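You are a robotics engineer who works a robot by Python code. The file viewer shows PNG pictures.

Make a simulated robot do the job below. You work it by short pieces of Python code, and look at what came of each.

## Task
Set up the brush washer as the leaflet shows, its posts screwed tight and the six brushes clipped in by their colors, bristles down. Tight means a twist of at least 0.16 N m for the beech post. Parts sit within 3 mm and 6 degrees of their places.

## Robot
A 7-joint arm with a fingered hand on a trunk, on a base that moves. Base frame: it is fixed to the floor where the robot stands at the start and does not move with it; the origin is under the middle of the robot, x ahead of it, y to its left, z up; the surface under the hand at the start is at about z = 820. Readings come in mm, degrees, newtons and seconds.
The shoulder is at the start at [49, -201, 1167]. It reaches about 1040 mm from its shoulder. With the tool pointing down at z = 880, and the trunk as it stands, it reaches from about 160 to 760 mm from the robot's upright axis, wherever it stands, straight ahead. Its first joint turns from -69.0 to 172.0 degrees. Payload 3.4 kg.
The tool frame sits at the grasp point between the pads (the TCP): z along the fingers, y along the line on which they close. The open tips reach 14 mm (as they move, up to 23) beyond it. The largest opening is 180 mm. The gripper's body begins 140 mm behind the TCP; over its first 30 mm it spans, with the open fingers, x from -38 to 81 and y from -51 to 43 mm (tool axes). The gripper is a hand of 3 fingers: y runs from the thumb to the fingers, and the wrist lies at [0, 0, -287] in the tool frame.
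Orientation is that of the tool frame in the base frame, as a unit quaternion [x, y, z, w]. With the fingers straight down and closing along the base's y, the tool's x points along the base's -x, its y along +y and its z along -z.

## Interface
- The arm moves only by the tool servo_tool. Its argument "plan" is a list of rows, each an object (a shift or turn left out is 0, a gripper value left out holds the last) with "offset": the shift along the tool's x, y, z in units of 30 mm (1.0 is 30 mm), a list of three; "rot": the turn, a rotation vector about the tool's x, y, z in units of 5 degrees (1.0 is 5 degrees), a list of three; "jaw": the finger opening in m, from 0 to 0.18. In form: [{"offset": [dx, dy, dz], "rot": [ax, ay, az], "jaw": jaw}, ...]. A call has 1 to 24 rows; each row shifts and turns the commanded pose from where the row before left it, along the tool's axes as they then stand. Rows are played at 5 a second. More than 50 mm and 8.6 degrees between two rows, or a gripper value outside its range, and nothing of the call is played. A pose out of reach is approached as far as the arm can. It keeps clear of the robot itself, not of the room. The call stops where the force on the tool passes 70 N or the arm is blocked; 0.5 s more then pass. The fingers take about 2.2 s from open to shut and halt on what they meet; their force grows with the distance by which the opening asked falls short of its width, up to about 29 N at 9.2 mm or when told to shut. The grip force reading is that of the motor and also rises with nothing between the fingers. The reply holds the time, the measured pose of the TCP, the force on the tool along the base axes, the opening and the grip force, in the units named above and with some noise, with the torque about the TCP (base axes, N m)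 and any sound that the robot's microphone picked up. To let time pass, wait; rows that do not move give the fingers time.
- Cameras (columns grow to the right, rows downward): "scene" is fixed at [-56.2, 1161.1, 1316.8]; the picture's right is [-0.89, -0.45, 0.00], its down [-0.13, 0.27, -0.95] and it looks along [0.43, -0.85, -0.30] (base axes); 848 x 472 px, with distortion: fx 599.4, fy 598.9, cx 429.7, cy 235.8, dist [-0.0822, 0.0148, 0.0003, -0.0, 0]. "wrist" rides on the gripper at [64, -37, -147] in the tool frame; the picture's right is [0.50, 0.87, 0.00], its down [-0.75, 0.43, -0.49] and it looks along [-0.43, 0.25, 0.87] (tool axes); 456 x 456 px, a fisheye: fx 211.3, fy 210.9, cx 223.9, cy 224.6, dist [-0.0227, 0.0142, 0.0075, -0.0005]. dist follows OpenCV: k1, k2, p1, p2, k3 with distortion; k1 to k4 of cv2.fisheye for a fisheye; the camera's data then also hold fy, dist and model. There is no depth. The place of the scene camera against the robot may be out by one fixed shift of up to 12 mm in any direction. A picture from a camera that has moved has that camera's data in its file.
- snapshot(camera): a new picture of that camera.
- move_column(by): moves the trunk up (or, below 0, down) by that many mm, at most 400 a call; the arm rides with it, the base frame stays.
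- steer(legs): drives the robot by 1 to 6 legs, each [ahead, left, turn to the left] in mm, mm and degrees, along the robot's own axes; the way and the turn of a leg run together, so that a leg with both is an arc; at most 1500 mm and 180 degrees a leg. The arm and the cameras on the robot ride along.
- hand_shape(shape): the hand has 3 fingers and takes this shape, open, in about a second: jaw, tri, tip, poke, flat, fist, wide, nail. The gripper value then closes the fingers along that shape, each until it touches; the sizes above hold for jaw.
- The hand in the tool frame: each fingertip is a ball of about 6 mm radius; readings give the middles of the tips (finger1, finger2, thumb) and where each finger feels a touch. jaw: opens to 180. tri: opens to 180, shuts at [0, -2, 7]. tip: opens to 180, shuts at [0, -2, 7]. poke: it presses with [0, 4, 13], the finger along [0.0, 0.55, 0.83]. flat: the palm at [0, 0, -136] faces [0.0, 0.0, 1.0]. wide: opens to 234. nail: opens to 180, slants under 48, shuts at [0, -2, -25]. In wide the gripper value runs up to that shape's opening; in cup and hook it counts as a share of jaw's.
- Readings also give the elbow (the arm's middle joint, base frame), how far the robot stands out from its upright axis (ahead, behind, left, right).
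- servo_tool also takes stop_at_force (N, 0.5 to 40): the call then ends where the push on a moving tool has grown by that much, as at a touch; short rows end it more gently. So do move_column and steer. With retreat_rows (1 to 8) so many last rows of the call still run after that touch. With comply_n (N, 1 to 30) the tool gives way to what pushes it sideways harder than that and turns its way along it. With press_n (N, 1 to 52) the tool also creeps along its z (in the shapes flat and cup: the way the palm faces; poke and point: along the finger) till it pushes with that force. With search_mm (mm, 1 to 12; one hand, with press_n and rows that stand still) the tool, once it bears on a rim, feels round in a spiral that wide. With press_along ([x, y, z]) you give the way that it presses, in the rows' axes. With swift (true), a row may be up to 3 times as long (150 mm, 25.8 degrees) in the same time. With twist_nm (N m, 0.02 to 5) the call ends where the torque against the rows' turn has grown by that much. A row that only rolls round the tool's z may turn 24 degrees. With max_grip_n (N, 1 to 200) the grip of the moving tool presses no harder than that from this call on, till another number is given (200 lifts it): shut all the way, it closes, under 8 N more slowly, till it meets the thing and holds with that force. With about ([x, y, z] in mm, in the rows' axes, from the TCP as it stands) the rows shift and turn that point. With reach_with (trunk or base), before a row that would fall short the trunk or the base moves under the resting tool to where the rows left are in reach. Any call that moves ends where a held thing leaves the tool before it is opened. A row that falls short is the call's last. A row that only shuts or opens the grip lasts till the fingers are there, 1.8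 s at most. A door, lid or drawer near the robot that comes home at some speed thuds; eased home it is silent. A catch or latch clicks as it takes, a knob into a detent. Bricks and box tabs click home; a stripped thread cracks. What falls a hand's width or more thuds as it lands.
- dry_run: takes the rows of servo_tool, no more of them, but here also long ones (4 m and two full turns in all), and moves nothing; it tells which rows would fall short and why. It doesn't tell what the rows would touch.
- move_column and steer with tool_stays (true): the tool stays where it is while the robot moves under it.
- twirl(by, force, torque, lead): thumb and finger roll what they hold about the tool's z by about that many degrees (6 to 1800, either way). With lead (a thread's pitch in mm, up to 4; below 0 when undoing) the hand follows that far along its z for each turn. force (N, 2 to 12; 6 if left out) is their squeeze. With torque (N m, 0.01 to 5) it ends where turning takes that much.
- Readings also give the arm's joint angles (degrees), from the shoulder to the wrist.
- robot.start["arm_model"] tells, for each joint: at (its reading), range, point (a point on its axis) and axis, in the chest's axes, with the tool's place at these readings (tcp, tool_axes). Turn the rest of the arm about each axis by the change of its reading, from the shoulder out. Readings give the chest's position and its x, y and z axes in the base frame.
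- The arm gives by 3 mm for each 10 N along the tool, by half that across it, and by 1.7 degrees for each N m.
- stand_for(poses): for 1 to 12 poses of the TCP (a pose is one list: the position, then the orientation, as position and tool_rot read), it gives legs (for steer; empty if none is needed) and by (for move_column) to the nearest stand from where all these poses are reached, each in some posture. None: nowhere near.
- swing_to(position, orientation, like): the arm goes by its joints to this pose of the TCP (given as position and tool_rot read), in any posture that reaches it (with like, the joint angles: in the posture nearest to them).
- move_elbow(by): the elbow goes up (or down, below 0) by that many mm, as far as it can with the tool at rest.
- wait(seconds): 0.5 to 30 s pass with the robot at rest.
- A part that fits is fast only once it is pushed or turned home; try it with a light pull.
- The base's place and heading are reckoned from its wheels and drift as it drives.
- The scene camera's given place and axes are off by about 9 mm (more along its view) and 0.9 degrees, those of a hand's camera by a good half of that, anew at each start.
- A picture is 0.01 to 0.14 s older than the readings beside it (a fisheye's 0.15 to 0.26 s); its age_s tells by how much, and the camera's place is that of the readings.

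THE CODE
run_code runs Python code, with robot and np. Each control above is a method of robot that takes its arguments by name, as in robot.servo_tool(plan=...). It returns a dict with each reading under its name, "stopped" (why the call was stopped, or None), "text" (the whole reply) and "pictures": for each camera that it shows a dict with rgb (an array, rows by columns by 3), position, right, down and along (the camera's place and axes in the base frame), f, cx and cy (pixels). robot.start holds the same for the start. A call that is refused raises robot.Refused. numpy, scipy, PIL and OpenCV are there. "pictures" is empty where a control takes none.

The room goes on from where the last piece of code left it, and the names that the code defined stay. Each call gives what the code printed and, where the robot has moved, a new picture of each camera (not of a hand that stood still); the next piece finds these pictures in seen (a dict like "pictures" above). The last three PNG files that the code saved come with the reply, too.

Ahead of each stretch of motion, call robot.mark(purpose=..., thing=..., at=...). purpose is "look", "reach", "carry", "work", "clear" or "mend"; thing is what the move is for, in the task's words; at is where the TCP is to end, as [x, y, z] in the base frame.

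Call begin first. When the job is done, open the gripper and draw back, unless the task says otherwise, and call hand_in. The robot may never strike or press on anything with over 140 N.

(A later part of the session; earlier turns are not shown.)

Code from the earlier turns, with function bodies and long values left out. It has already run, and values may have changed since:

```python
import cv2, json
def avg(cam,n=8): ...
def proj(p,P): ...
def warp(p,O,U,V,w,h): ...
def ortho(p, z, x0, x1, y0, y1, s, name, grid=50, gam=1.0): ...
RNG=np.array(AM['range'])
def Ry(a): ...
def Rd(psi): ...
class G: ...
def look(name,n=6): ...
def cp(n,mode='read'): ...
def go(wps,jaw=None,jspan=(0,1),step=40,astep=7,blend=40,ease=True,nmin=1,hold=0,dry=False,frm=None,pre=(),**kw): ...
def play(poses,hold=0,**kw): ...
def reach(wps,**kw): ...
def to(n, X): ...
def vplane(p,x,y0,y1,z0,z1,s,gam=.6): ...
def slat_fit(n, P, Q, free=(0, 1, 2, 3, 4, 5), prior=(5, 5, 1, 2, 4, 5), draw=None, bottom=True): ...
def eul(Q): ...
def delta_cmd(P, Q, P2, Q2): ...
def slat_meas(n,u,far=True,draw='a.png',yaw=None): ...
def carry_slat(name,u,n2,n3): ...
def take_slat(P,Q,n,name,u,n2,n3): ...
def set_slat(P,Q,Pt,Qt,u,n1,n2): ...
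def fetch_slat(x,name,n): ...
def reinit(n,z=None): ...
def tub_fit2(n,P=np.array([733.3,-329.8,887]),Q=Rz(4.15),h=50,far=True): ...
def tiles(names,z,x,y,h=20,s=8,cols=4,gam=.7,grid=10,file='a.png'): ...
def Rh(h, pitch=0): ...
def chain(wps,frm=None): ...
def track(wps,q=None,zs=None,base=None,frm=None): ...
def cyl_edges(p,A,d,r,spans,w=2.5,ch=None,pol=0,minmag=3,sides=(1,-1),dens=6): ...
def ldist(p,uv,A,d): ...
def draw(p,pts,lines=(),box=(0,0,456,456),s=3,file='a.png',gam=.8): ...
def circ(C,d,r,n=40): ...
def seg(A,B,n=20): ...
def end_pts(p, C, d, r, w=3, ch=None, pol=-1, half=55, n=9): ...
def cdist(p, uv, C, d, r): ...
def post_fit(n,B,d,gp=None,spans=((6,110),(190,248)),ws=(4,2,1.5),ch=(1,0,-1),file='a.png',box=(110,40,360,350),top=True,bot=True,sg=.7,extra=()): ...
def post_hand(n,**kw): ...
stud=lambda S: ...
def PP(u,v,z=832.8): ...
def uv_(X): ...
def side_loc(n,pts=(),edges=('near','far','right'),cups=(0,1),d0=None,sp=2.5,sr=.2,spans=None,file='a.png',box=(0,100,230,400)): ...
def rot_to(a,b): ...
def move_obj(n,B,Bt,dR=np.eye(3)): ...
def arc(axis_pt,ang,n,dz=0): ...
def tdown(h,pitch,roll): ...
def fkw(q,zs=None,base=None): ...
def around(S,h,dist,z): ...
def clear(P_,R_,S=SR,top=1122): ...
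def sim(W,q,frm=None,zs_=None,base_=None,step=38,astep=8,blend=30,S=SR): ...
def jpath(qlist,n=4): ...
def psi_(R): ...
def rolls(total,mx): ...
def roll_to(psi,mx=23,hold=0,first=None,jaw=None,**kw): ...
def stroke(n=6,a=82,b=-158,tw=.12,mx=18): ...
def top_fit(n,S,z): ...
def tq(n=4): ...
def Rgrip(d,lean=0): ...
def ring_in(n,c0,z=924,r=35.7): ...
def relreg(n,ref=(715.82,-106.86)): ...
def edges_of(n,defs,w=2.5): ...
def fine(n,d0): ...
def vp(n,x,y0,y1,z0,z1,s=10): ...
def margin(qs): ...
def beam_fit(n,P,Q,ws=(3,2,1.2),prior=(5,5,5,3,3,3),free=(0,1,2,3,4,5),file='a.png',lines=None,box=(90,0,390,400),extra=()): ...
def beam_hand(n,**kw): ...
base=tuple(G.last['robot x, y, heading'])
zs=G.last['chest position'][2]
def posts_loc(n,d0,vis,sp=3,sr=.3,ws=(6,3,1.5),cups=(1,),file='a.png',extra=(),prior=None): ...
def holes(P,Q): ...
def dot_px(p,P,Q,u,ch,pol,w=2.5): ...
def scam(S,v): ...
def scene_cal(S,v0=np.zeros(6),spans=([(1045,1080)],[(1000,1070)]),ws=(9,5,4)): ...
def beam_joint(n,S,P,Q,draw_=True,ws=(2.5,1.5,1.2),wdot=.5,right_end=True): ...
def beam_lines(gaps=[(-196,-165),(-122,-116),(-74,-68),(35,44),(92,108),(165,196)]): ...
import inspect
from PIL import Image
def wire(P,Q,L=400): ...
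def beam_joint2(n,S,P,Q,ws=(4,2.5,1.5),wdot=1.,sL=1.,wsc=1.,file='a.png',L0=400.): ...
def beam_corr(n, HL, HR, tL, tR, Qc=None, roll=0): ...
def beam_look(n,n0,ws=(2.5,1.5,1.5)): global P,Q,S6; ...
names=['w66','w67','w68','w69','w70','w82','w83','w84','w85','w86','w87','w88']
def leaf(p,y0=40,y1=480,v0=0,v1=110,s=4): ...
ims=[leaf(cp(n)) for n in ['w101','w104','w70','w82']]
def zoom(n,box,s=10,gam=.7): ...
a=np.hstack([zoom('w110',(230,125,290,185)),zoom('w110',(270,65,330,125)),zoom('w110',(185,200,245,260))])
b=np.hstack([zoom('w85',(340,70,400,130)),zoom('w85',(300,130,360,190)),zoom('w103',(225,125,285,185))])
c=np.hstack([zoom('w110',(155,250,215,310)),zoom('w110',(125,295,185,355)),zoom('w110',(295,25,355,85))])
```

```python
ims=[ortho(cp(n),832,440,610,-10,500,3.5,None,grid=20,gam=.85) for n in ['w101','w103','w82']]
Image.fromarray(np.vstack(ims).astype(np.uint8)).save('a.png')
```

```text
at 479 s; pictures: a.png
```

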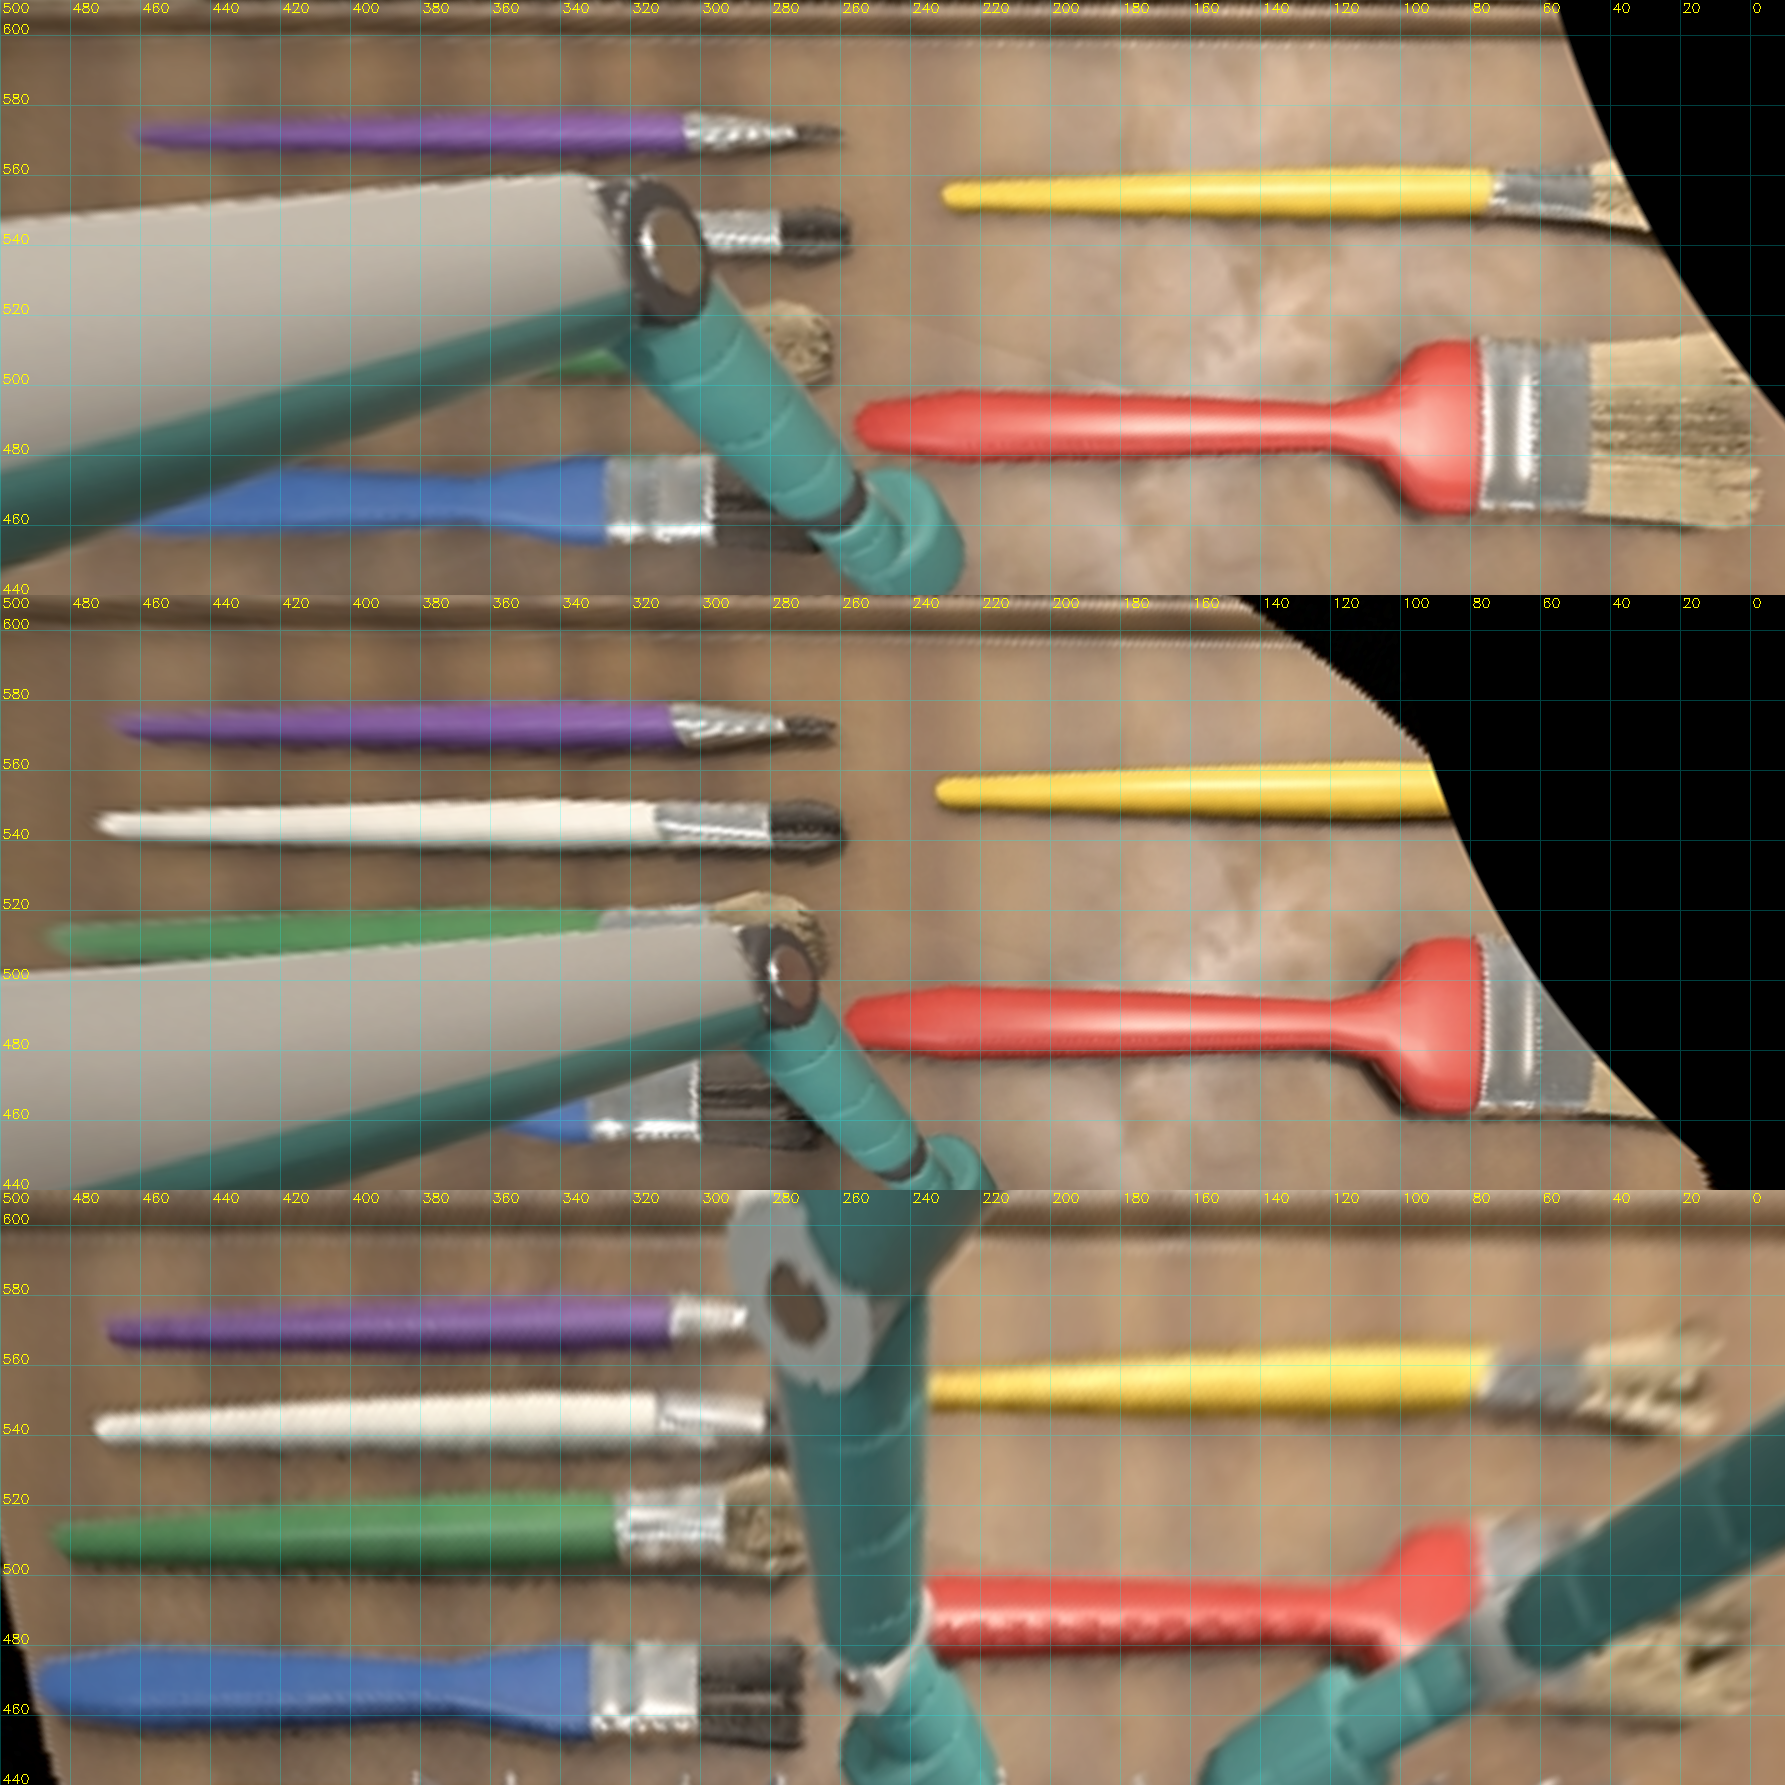

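```python
print(RNG.T, zs, base, G.last['chest position'], G.last['robot x, y, heading'])
zs=G.last['chest position'][2];base=G.last['robot x, y, heading']
q0=np.array(G.last['joint angles']);p0,R0c=G.cmd
def pr(W,q,frm=None,k=3,**kw):
    ps,qs,e=sim(W,q,frm=frm,**kw)
    for a,qq in list(zip(ps,qs[1:]))[::k]+[(ps[-1],qs[-1])]: print('  ',a[0].round(),qq.round())
    print(len(ps),'err',round(e,2),'margin',margin(qs),'max step',abs(np.diff(qs,axis=0)).max(0).round());return qs[-1],ps[-1][:2]
back=(p0-R0c[:,2]*60,R0c)
for psi,roll in[(90,180),(-90,0)]:
    print('=====',psi)
    q,f=pr([back,((520,100,960),Rd(psi)),((488,160,842),Rd(psi))],q0)
    q,f=pr([((488,160,900),Rd(psi)),((680,-100,1130),tdown(4,15,roll)),((740,-100,1125),tdown(4,15,roll))],q,f)
```

```text
[[ -66.  -23. -147.    2. -164. -115. -172.]
 [ 170.  147.  147.  144.  164.  115.  172.]] 1336.9 (22.5, 188.3, -0.2) [25.4, 180.8, 1330.5] [22.6, 188.3, -0.2]
===== 90
   [ 741. -223. 1088.] [ 51.  69. -85.  94. -55. -44. -43.]
   [ 671. -165. 1066.] [ 52.  75. -89. 116. -29. -50. -69.]
   [ 623.  -81. 1032.] [ 63.  69. -91. 131.  12. -66. -94.]
   [575.   3. 999.] [  72.   56.  -89.  132.   46.  -82. -100.]
   [528.  86. 965.] [  75.   41.  -86.  120.   73.  -90. -101.]
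   [498. 142. 878.] [ 68.  33. -91. 114.  68. -86. -98.]
   [488. 160. 842.] [ 65.  30. -93. 112.  64. -84. -96.]
18 err 0.25 margin [95. 53. 54. 11. 89. 25. 71.] max step [ 4.  5.  2.  8. 14.  6. 13.]
   [488. 160. 862.] [ 67.  30. -92. 114.  66. -85. -96.]
   [514. 125. 931.] [ 68.  42. -86. 124.  63. -81. -88.]
   [554.  71. 979.] [ 63.  57. -80. 131.  51. -68. -78.]
   [ 594.   16. 1027.] [ 54.  67. -75. 134.  35. -54. -61.]
   [ 634.  -38. 1075.] [ 43.  72. -67. 131.  11. -44. -34.]
   [ 675.  -91. 1122.] [ 33.  70. -57. 124. -11. -44.  -7.]
   [ 740. -100. 1125.] [ 38.  62. -57. 114.  -9. -42.  -9.]
   [ 740. -100. 1125.] [ 38.  62. -57. 114.  -9. -42.  -9.]
19 err 0.3 margin [99. 53. 54. 10. 96. 28. 76.] max step [ 4.  6.  3.  4.  8.  5. 10.]
===== -90
   [ 741. -223. 1088.] [ 51.  69. -85.  94. -55. -44. -43.]
   [ 686. -191. 1076.] [ 46.  66. -86. 108. -42. -66. -49.]
   [ 661. -149. 1059.] [ 43.  52. -81. 112. -30. -92. -48.]
   [ 637. -106. 1042.] [  42.   37.  -73.  109.  -21. -111.  -42.]
   [ 613.  -63. 1025.] [  28.   11.  -45.  101.  -37. -115.  -49.]
   [ 589.  -21. 1008.] [  26.  -11.  -25.   93.  -50. -115.  -48.]
   [564.  22. 991.] [  27.  -23.  -12.   92.  -52. -115.  -37.]
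   [540.  65. 974.] [  23.  -23.  -11.   97.  -38. -115.  -16.]
   [515. 109. 942.] [  17.  -23.  -11.  104.  -24. -115.    4.]
   [491. 154. 853.] [  13.  -23.  -15.   99.  -20. -115.   11.]
   [488. 160. 842.] [  13.  -23.  -16.   98.  -20. -115.   12.]
29 err 77.15 margin [ 79.   0.  61.  32. 109.   0. 122.] max step [ 7. 10. 13.  6.  9.  9.  7.]
   [488. 160. 862.] [  12.  -23.  -17.  100.  -21. -115.   12.]
   [514. 125. 931.] [  14.  -23.  -11.  112.  -17. -115.   15.]
   [554.  71. 979.] [  19.  -23.    2.  122.   -9. -115.   21.]
   [ 594.   16. 1027.] [  23.  -23.   13.  128.    0. -110.   29.]
   [ 634.  -38. 1075.] [ 23. -23.  21. 130.   7. -97.  39.]
   [ 675.  -91. 1122.] [ 24. -23.  24. 128.  10. -79.  52.]
   [ 740. -100. 1125.] [ 29. -22.  25. 117.   8. -70.  54.]
   [ 740. -100. 1125.] [ 29. -22.  25. 117.   8. -70.  54.]
19 err 40.79 margin [ 78.   0. 122.  14. 143.   0. 118.] max step [2. 1. 5. 5. 3. 6. 4.]
at 479 s; pictures: none, as the robot has not moved
```

```python
p0=G.cmd[0]+[0,0,3.5];R0c=G.cmd[1]
Rv=Ry(-20)@Rd(90)
print(Rv[:,2])
hov=np.array([528,140,888.])
W=[(p0-R0c[:,2]*60,R0c),((560,30,985),Ry(-35)@Rd(75)),(hov,Rv)]
q,f=pr(W,q0,frm=(p0,R0c))
ok=reach(W);print(ok)
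def fake(P,R):
    o=dict(cp('w110'));d=o['R'];C=np.array([o['right'],o['down'],o['along']]);rel=d.T@(o['position']-o['P'])
    o['position']=np.array(P)+R@rel;o['right'],o['down'],o['along']=(R@d.T@C.T).T;o['P']=np.array(P,float);o['R']=R;return o
V=np.array([155,0,257.]);V/=np.linalg.norm(V)
fk=fake(hov,Rv);print(fk['position'],[proj(fk,np.array([615,y,823.])+V*v).round() for y in(235,155) for v in(15,95)])
```

```text
[ 0.34202014  0.         -0.93969262]
   [ 741. -223. 1091.] [ 51.  69. -85.  94. -55. -44. -44.]
   [ 667. -159. 1065.] [ 51.  73. -88. 116. -32. -53. -64.]
   [ 615.  -66. 1026.] [ 56.  67. -90. 132.  -0. -68. -80.]
   [564.  26. 985.] [ 61.  55. -88. 136.  27. -82. -81.]
   [537. 110. 915.] [ 62.  41. -92. 127.  37. -86. -87.]
   [528. 140. 888.] [ 62.  36. -93. 123.  40. -86. -90.]
15 err 0.25 margin [108.  59.  54.   8. 109.  29.  82.] max step [ 2.  5.  1.  8. 12.  6. 10.]
True
[ 512.71089134   77.03087191 1038.41963421] [array([140., 217.]), array([ 80., 214.]), array([163., 163.]), array([ 95., 149.])]
at 479 s; pictures: scene, wrist
```

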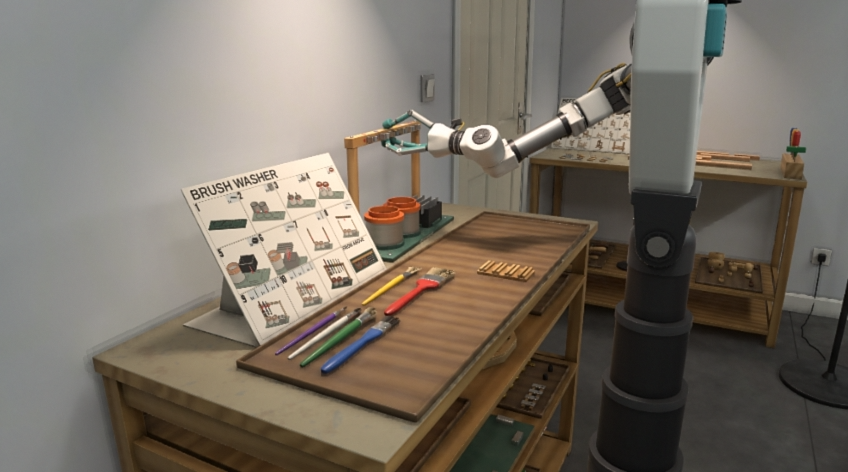

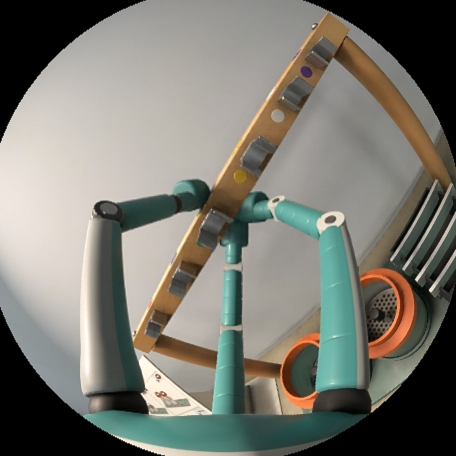

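```python
Rv=Ry(-15)@Rd(90);hov=np.array([522,178,876.])
fk=fake(hov,Rv);print(fk['position'],[proj(fk,np.array([615,y,823.])+V*v).round() for y in(235,155) for v in(15,95)])
W=[(p0-R0c[:,2]*60,R0c),((560,50,980),Ry(-32)@Rd(78)),(hov,Rv)]
assert reach(W)
robot.mark(purpose='clear',thing='beam',at=[float(x) for x in p0-R0c[:,2]*60])
r=play([(p0,R0c,.036),(p0,R0c,.05),(p0,R0c,.05)])
if r['stopped'] is None:
    robot.mark(purpose='reach',thing='red brush',at=[488,160,841])
    r=go(W,jaw=44,jspan=(.3,1),step=38,astep=8,blend=25,hold=2)
    look('w111',16)
    Image.fromarray(leaf(cp('w111'),y0=130,y1=260,v0=0,v1=110,s=12).astype(np.uint8)).save('a.png')
    ortho(cp('w111'),832,440,610,-10,500,3.5,'b.png',grid=20,gam=.85)
```

```text
[ 519.87900595  115.03087191 1027.17977571] [array([134., 193.]), array([ 66., 189.]), array([161., 128.]), array([ 85., 109.])]
t 480.9 p [ 759.2 -226.1 1093.5] z [ 0.995 -0.097  0.009] y [ 0.009 -0.009 -1.   ] F [-0.3, -0.1, -0.3] T [0.0, -0.03, -0.02] open 50.5 gf 0.0 stop None
   q [52.9, 67.8, -84.9, 92.4, -53.2, -43.5, -45.5] tips [[26.1, 15.1, 7.8], [-26.0, 15.6, 6.3], [-0.1, -32.5, 6.9]] {'mean force': [0.23, -0.08, -0.13]}
   err [-2.1 -1.7  2.3] [-0.31 -0.18 -0.52]
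t 485.3 p [522.1 177.9 878.7] z [ 0.259  0.003 -0.966] y [-0.966  0.006 -0.259] F [0.0, 0.6, -0.3] T [-0.02, -0.01, 0.02] open 43.8 gf 0.1 stop None
   q [63.4, 29.5, -92.7, 118.6, 46.4, -87.6, -88.9] tips [[25.4, 13.5, 8.1], [-25.8, 14.8, 7.7], [-0.1, -29.0, 6.8]] {'mean force': [0.1, 0.06, 0.36]}
   err [ 0.1 -0.1  2.7] [ 0.28 -0.03 -0.29]
w111 [523.  176.5 877.5]
at 485 s; pictures: scene, wrist, a.png, b.png
```

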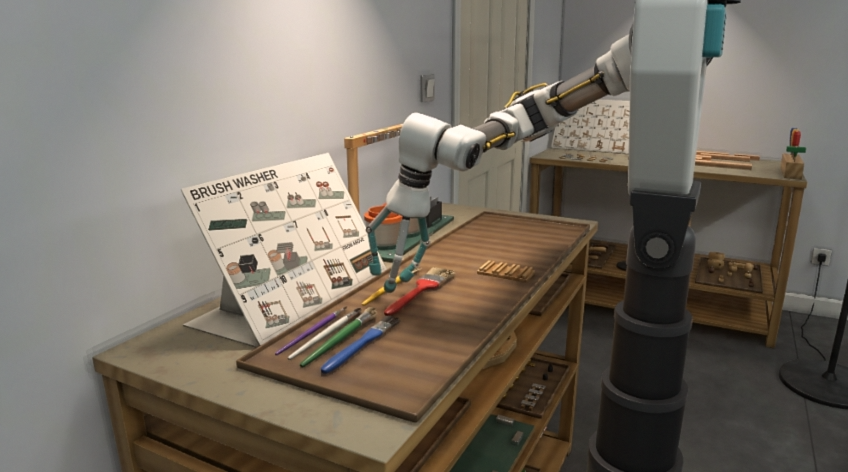

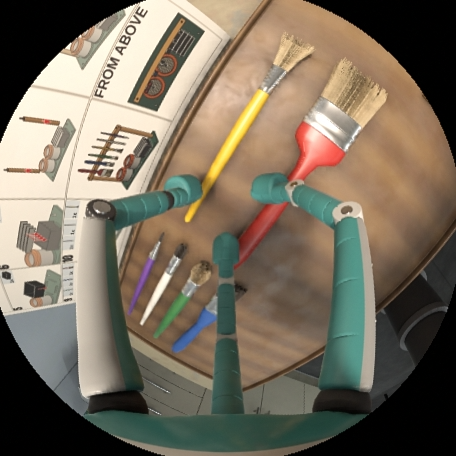

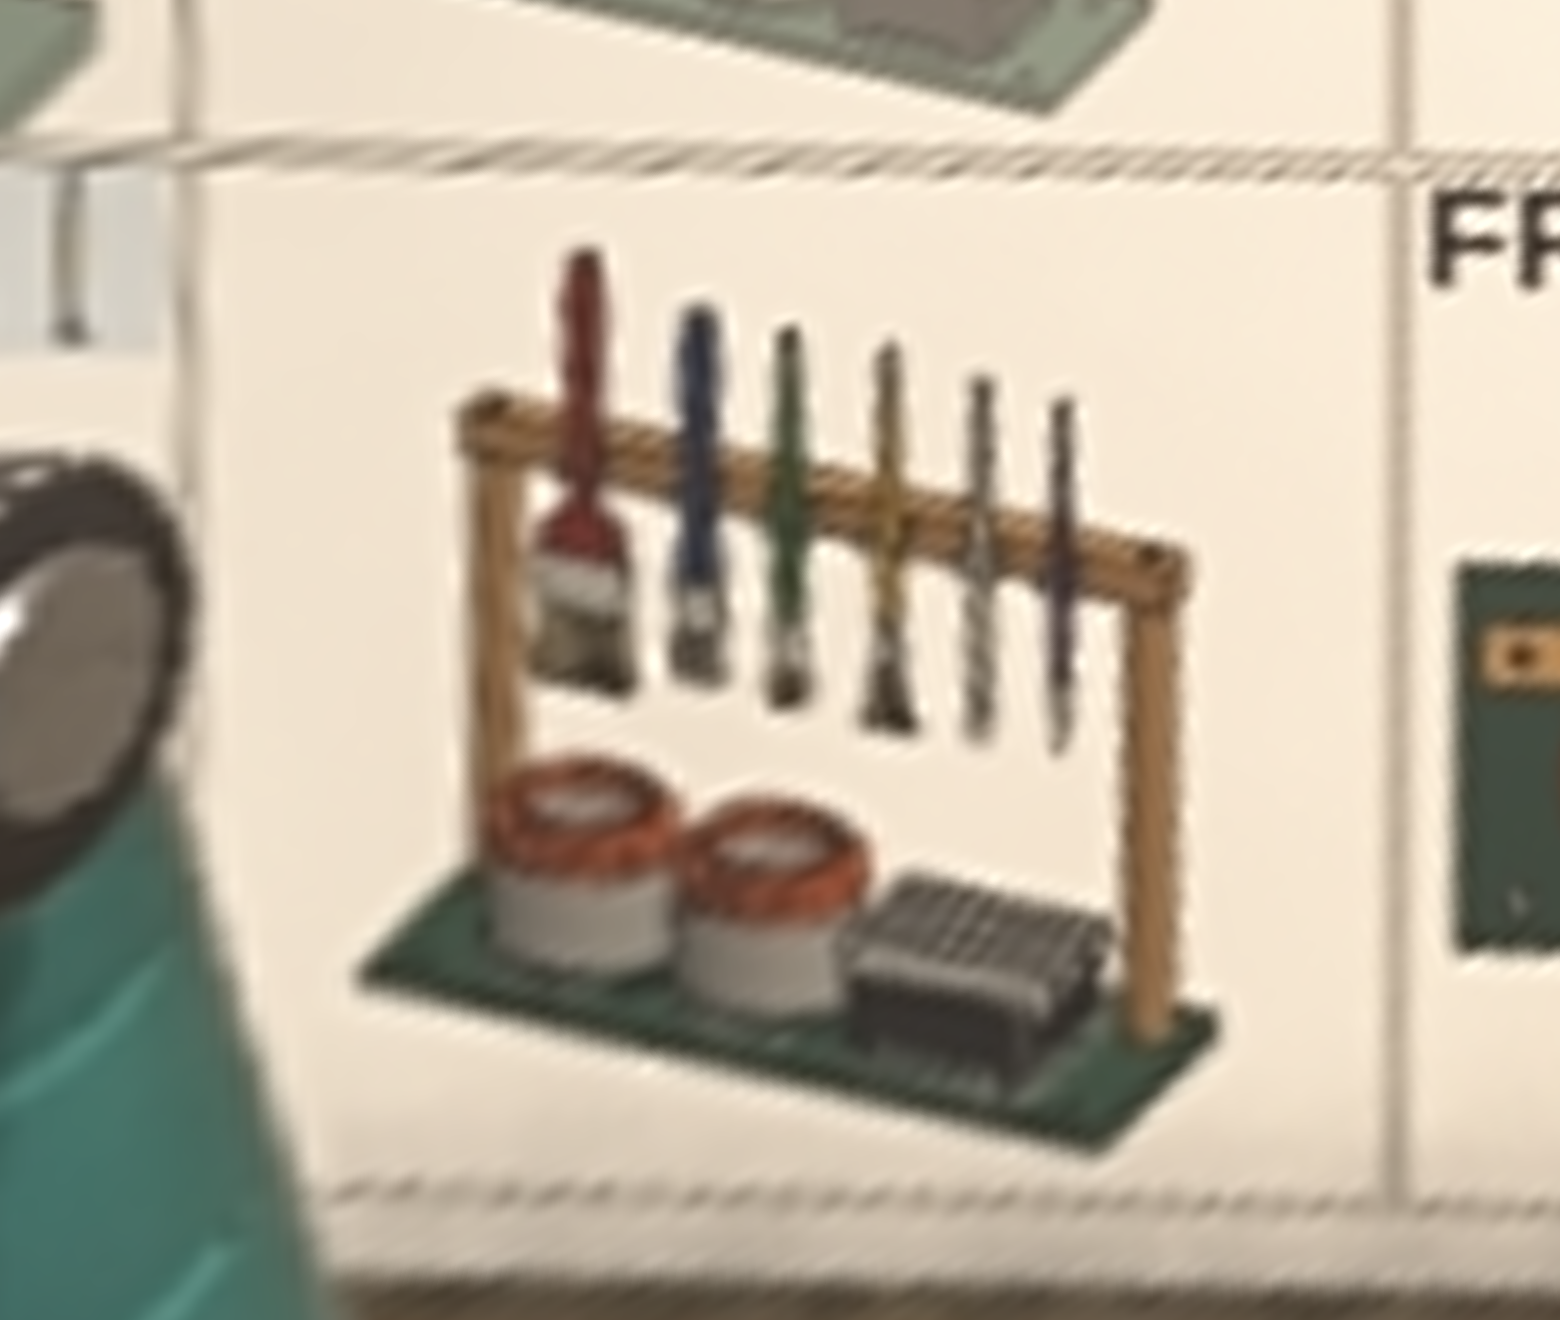

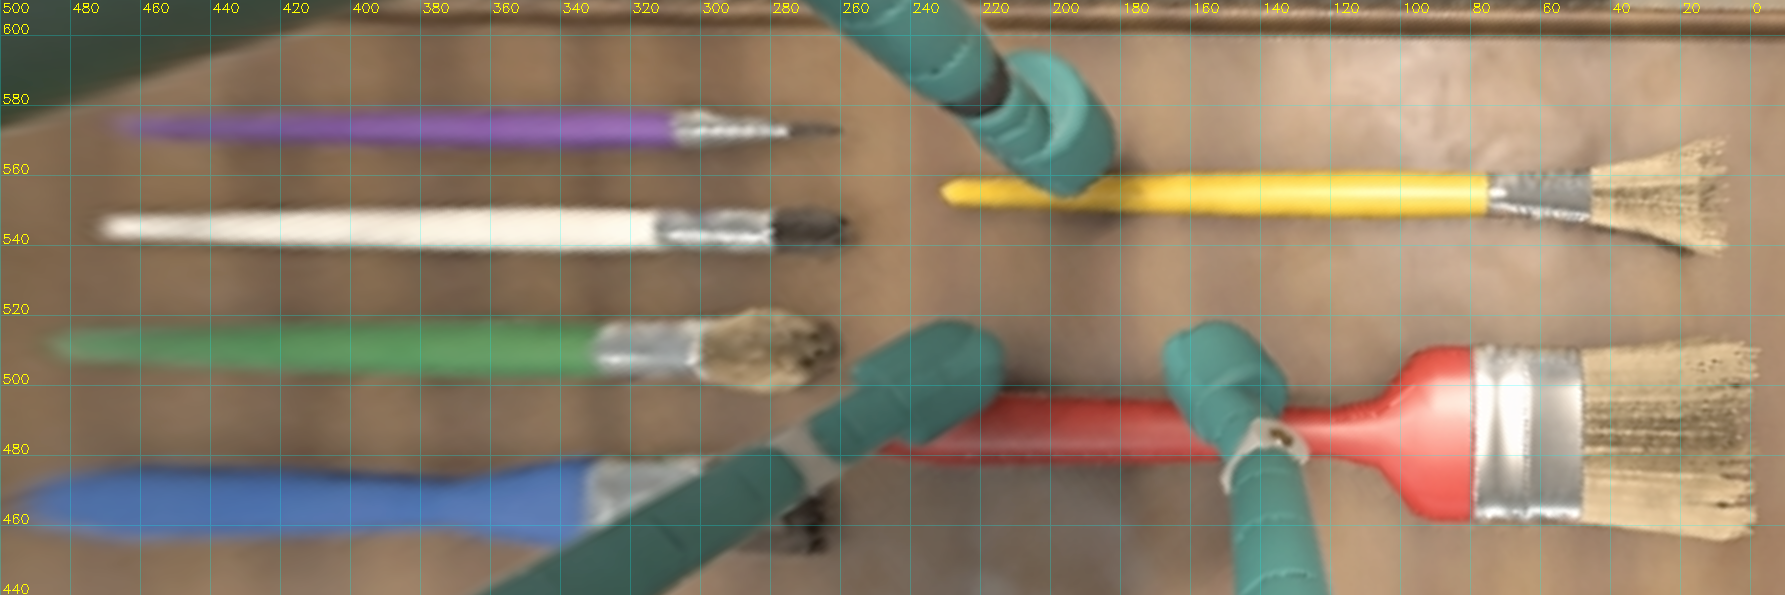

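```python
LI=leaf(cp('w111'),y0=130,y1=260,v0=0,v1=110,s=12).astype(np.float32)
g=LI.mean(2)
def prof(g,A,B,wd=0,n=None):
    A=np.array(A,float);B=np.array(B,float);L=np.linalg.norm(B-A);n=int(L)+1;t=np.linspace(0,1,n)[:,None];d=(B-A)/L;e=np.array([-d[1],d[0]])
    out=0;ks=np.arange(-wd,wd+1)
    for k in ks:
        m=(A+t*(B-A)+k*e).astype(np.float32);out=out+cv2.remap(g,m[None,:,0],m[None,:,1],cv2.INTER_LINEAR)[0]/len(ks)
    return A+t*(B-A),out
def first_edge(g,A,B,wd=3,frac=.5,span=25):
    X,v=prof(g,A,B,wd);bg=np.median(v[:12]);i0=np.argmax(v<bg-35);lo=v[i0:i0+span].min();th=bg-(bg-lo)*frac
    i=np.argmax(v<th);f=(v[i-1]-th)/(v[i-1]-v[i]);return X[i-1]+f*(X[i]-X[i-1]),lo
# beam silhouette in the gaps
top=[];bot=[]
for x in [530,540,640,650,745,755,835,845,855,925,935,945,1015,1025,1035,1100,1110,1120,1130]:
    yc=430+(x-492)*.219;top.append(first_edge(g,(x,yc-75),(x,yc))[0])
for x in [645,652,660,738,746,754,830,840,850,925,935,945,1015,1025,1035,1095,1105]:
    yc=430+(x-492)*.219;bot.append(first_edge(g,(x,yc+75),(x,yc))[0])
top=np.array(top);bot=np.array(bot);ct=np.polyfit(*top.T,1);cb=np.polyfit(*bot.T,1)
print(ct,cb,(top[:,1]-np.polyval(ct,top[:,0])).round(1),(bot[:,1]-np.polyval(cb,bot[:,0])).round(1))
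bx=[(584,583),(700,697),(790,789),(889,889),(983,980),(1063,1059)];ty=[243,302,323,338,372,395];by=[690,687,710,733,745,757]
res=[]
for (xa,xb),a,b in zip(bx,ty,by):
    T=first_edge(g,(xa,a-45),(xa,a+40),2);B=first_edge(g,(xb,b+45),(xb,b-40),2 if xb>900 else 8)
    xc=(xa+xb)/2;yc=(np.polyval(ct,xc)+np.polyval(cb,xc))/2;res.append((T[0][1],B[0][1],yc))
    print(T[0].round(1),round(T[1]),B[0].round(1),round(B[1]),'axis',round(yc,1),'mid-axis',round((T[0][1]+B[0][1])/2-yc,1),'len',round(B[0][1]-T[0][1],1),'thick',round(np.polyval(cb,xc)-np.polyval(ct,xc),1))
im=np.clip((LI[200:800,430:1230]-30)*1.5,0,255).astype(np.uint8);Image.fromarray(cv2.resize(im,None,fx=2,fy=2,interpolation=cv2.INTER_CUBIC)).save('a.png')
Image.fromarray(leaf(cp('w111'),y0=40,y1=170,v0=10,v1=90,s=12).astype(np.uint8)).save('b.png')
```

```text
[2.29310575e-01 2.76374404e+02] [2.27931445e-01 3.51651846e+02] [ 2.1  1.2  0.3 -1.5  2.2  0.5 -3.9 -2.3 -2.   1.1  0.1 -0.4  0.4 -0.7
 -2.3  1.3  1.1  2.   1. ] [-0.7  0.6  1.3 -2.3  0.1  2.8 -2.1 -2.1  0.9  0.2  0.7  1.4 -3.5 -1.5
  3.8 -0.2  0.5]
[584.  248.9] 56 [583.  690.3] 56 axis 447.4 mid-axis 22.2 len 441.4 thick 74.5
[700.  305.8] 52 [697. 685.] 76 axis 473.7 mid-axis 21.7 len 379.2 thick 74.3
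[790.  326.5] 68 [789.  708.8] 53 axis 494.5 mid-axis 23.1 len 382.4 thick 74.2
[889. 343.] 97 [889.  732.2] 50 axis 517.3 mid-axis 20.3 len 389.2 thick 74.1
[983.  377.3] 80 [980.  740.7] 110 axis 538.4 mid-axis 20.6 len 363.4 thick 73.9
[1063.   398.9] 83 [1059.   755.1] 140 axis 556.6 mid-axis 20.5 len 356.2 thick 73.8
at 485 s; pictures: a.png, b.png
```

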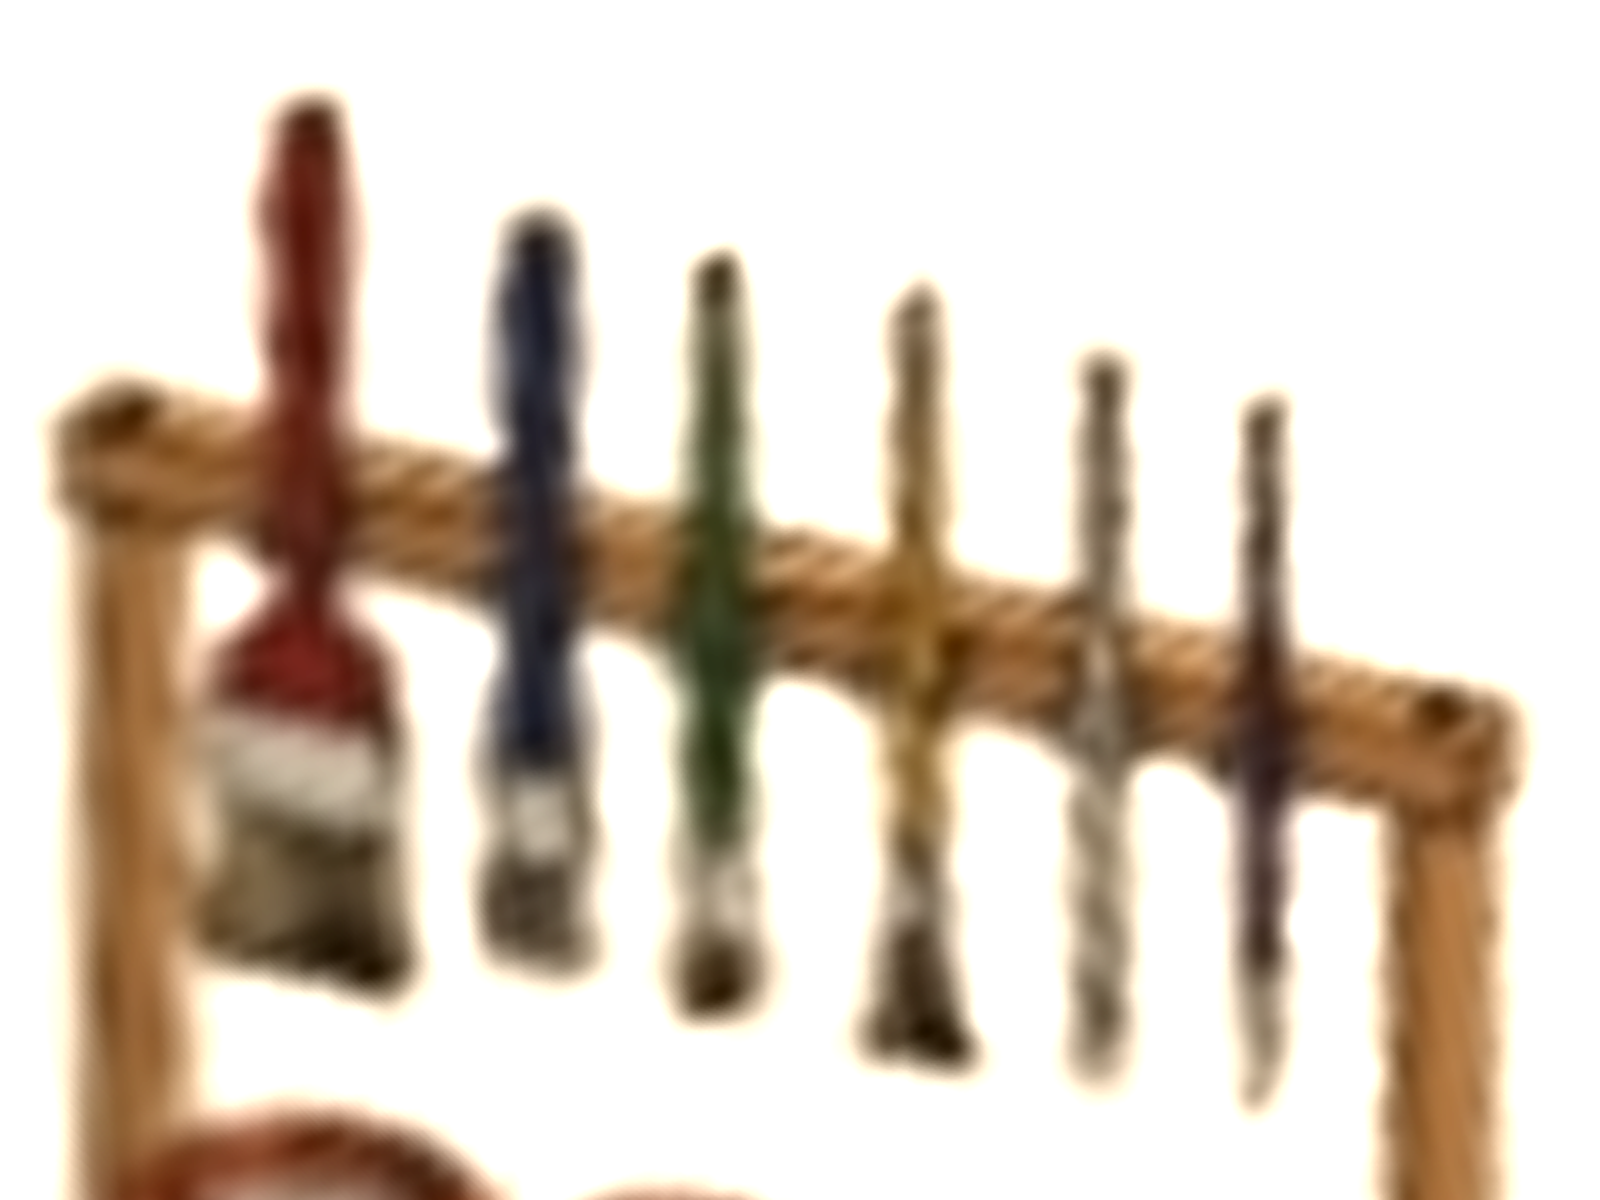

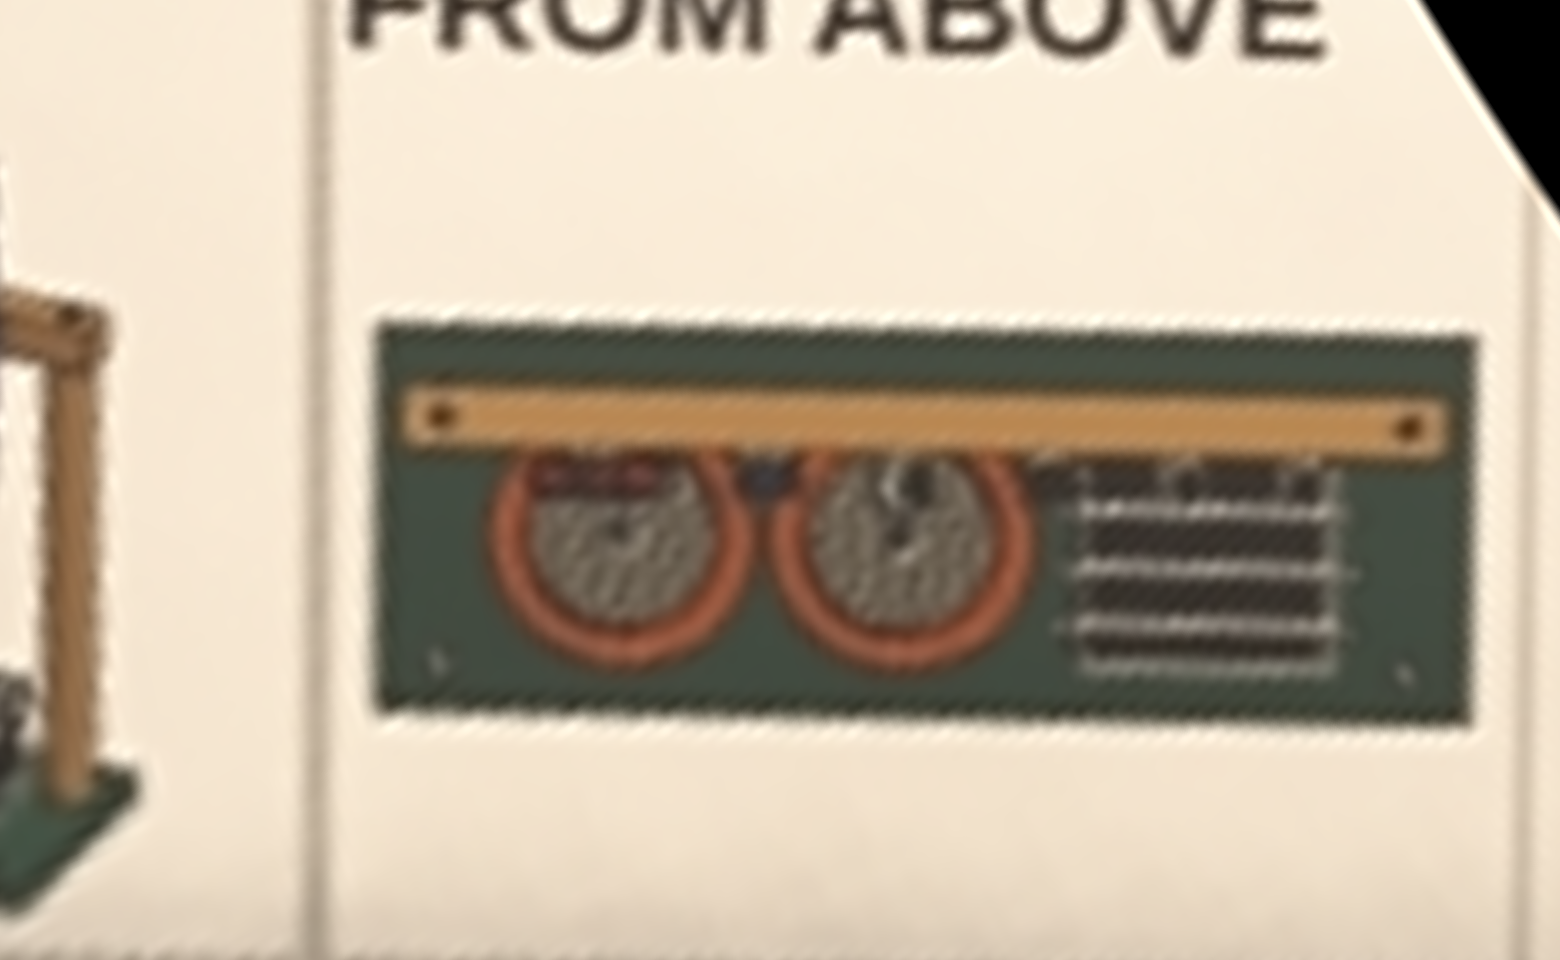

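```python
S7=avg('scene',16)
a=cv2.resize(S7['rgb'][225:315,350:460].astype(np.float32),None,fx=12,fy=12,interpolation=cv2.INTER_LANCZOS4)
Image.fromarray(np.clip(a,0,255).astype(np.uint8)).save('a.png')
p=cp('w111');tips=np.array(G.last['fingertips in the tool frame'] if 'fingertips in the tool frame' in G.last else [[25.4,13.5,8.1],[-25.8,14.8,7.7],[-.1,-29,6.8]])
def ball(p,c,r):
    c=p['P']+p['R']@np.array(c,float);d=c-p['position'];return circ(c,d/np.linalg.norm(d),r)
a=draw(p,[],[ball(p,t,6) for t in tips],box=(140,155,320,290),s=8,file=None)
p=cp('w110');b=draw(p,[],[ball(p,t,6) for t in [[3.3,9.2,3.1],[-3.9,8.3,3.3],[.2,-21.9,5.6]]],box=(140,165,320,270),s=8,file=None)
Image.fromarray(np.vstack([a,b])).save('b.png')
print([k for k in G.last.keys()])
```

```text
['stopped', 'text', 'time_s', 'position', 'tool_rot', 'force', 'mean force', 'wrist_torque', 'opening', 'gripper_force', 'shape', 'fingertips', 'joint angles', 'elbow', "joints allow a turn about the tool's z of", 'trunk travel left (down, up)', 'robot x, y, heading', 'stands out', 'chest position', 'chest axes', 'pictures']
at 485 s; pictures: a.png, b.png
```

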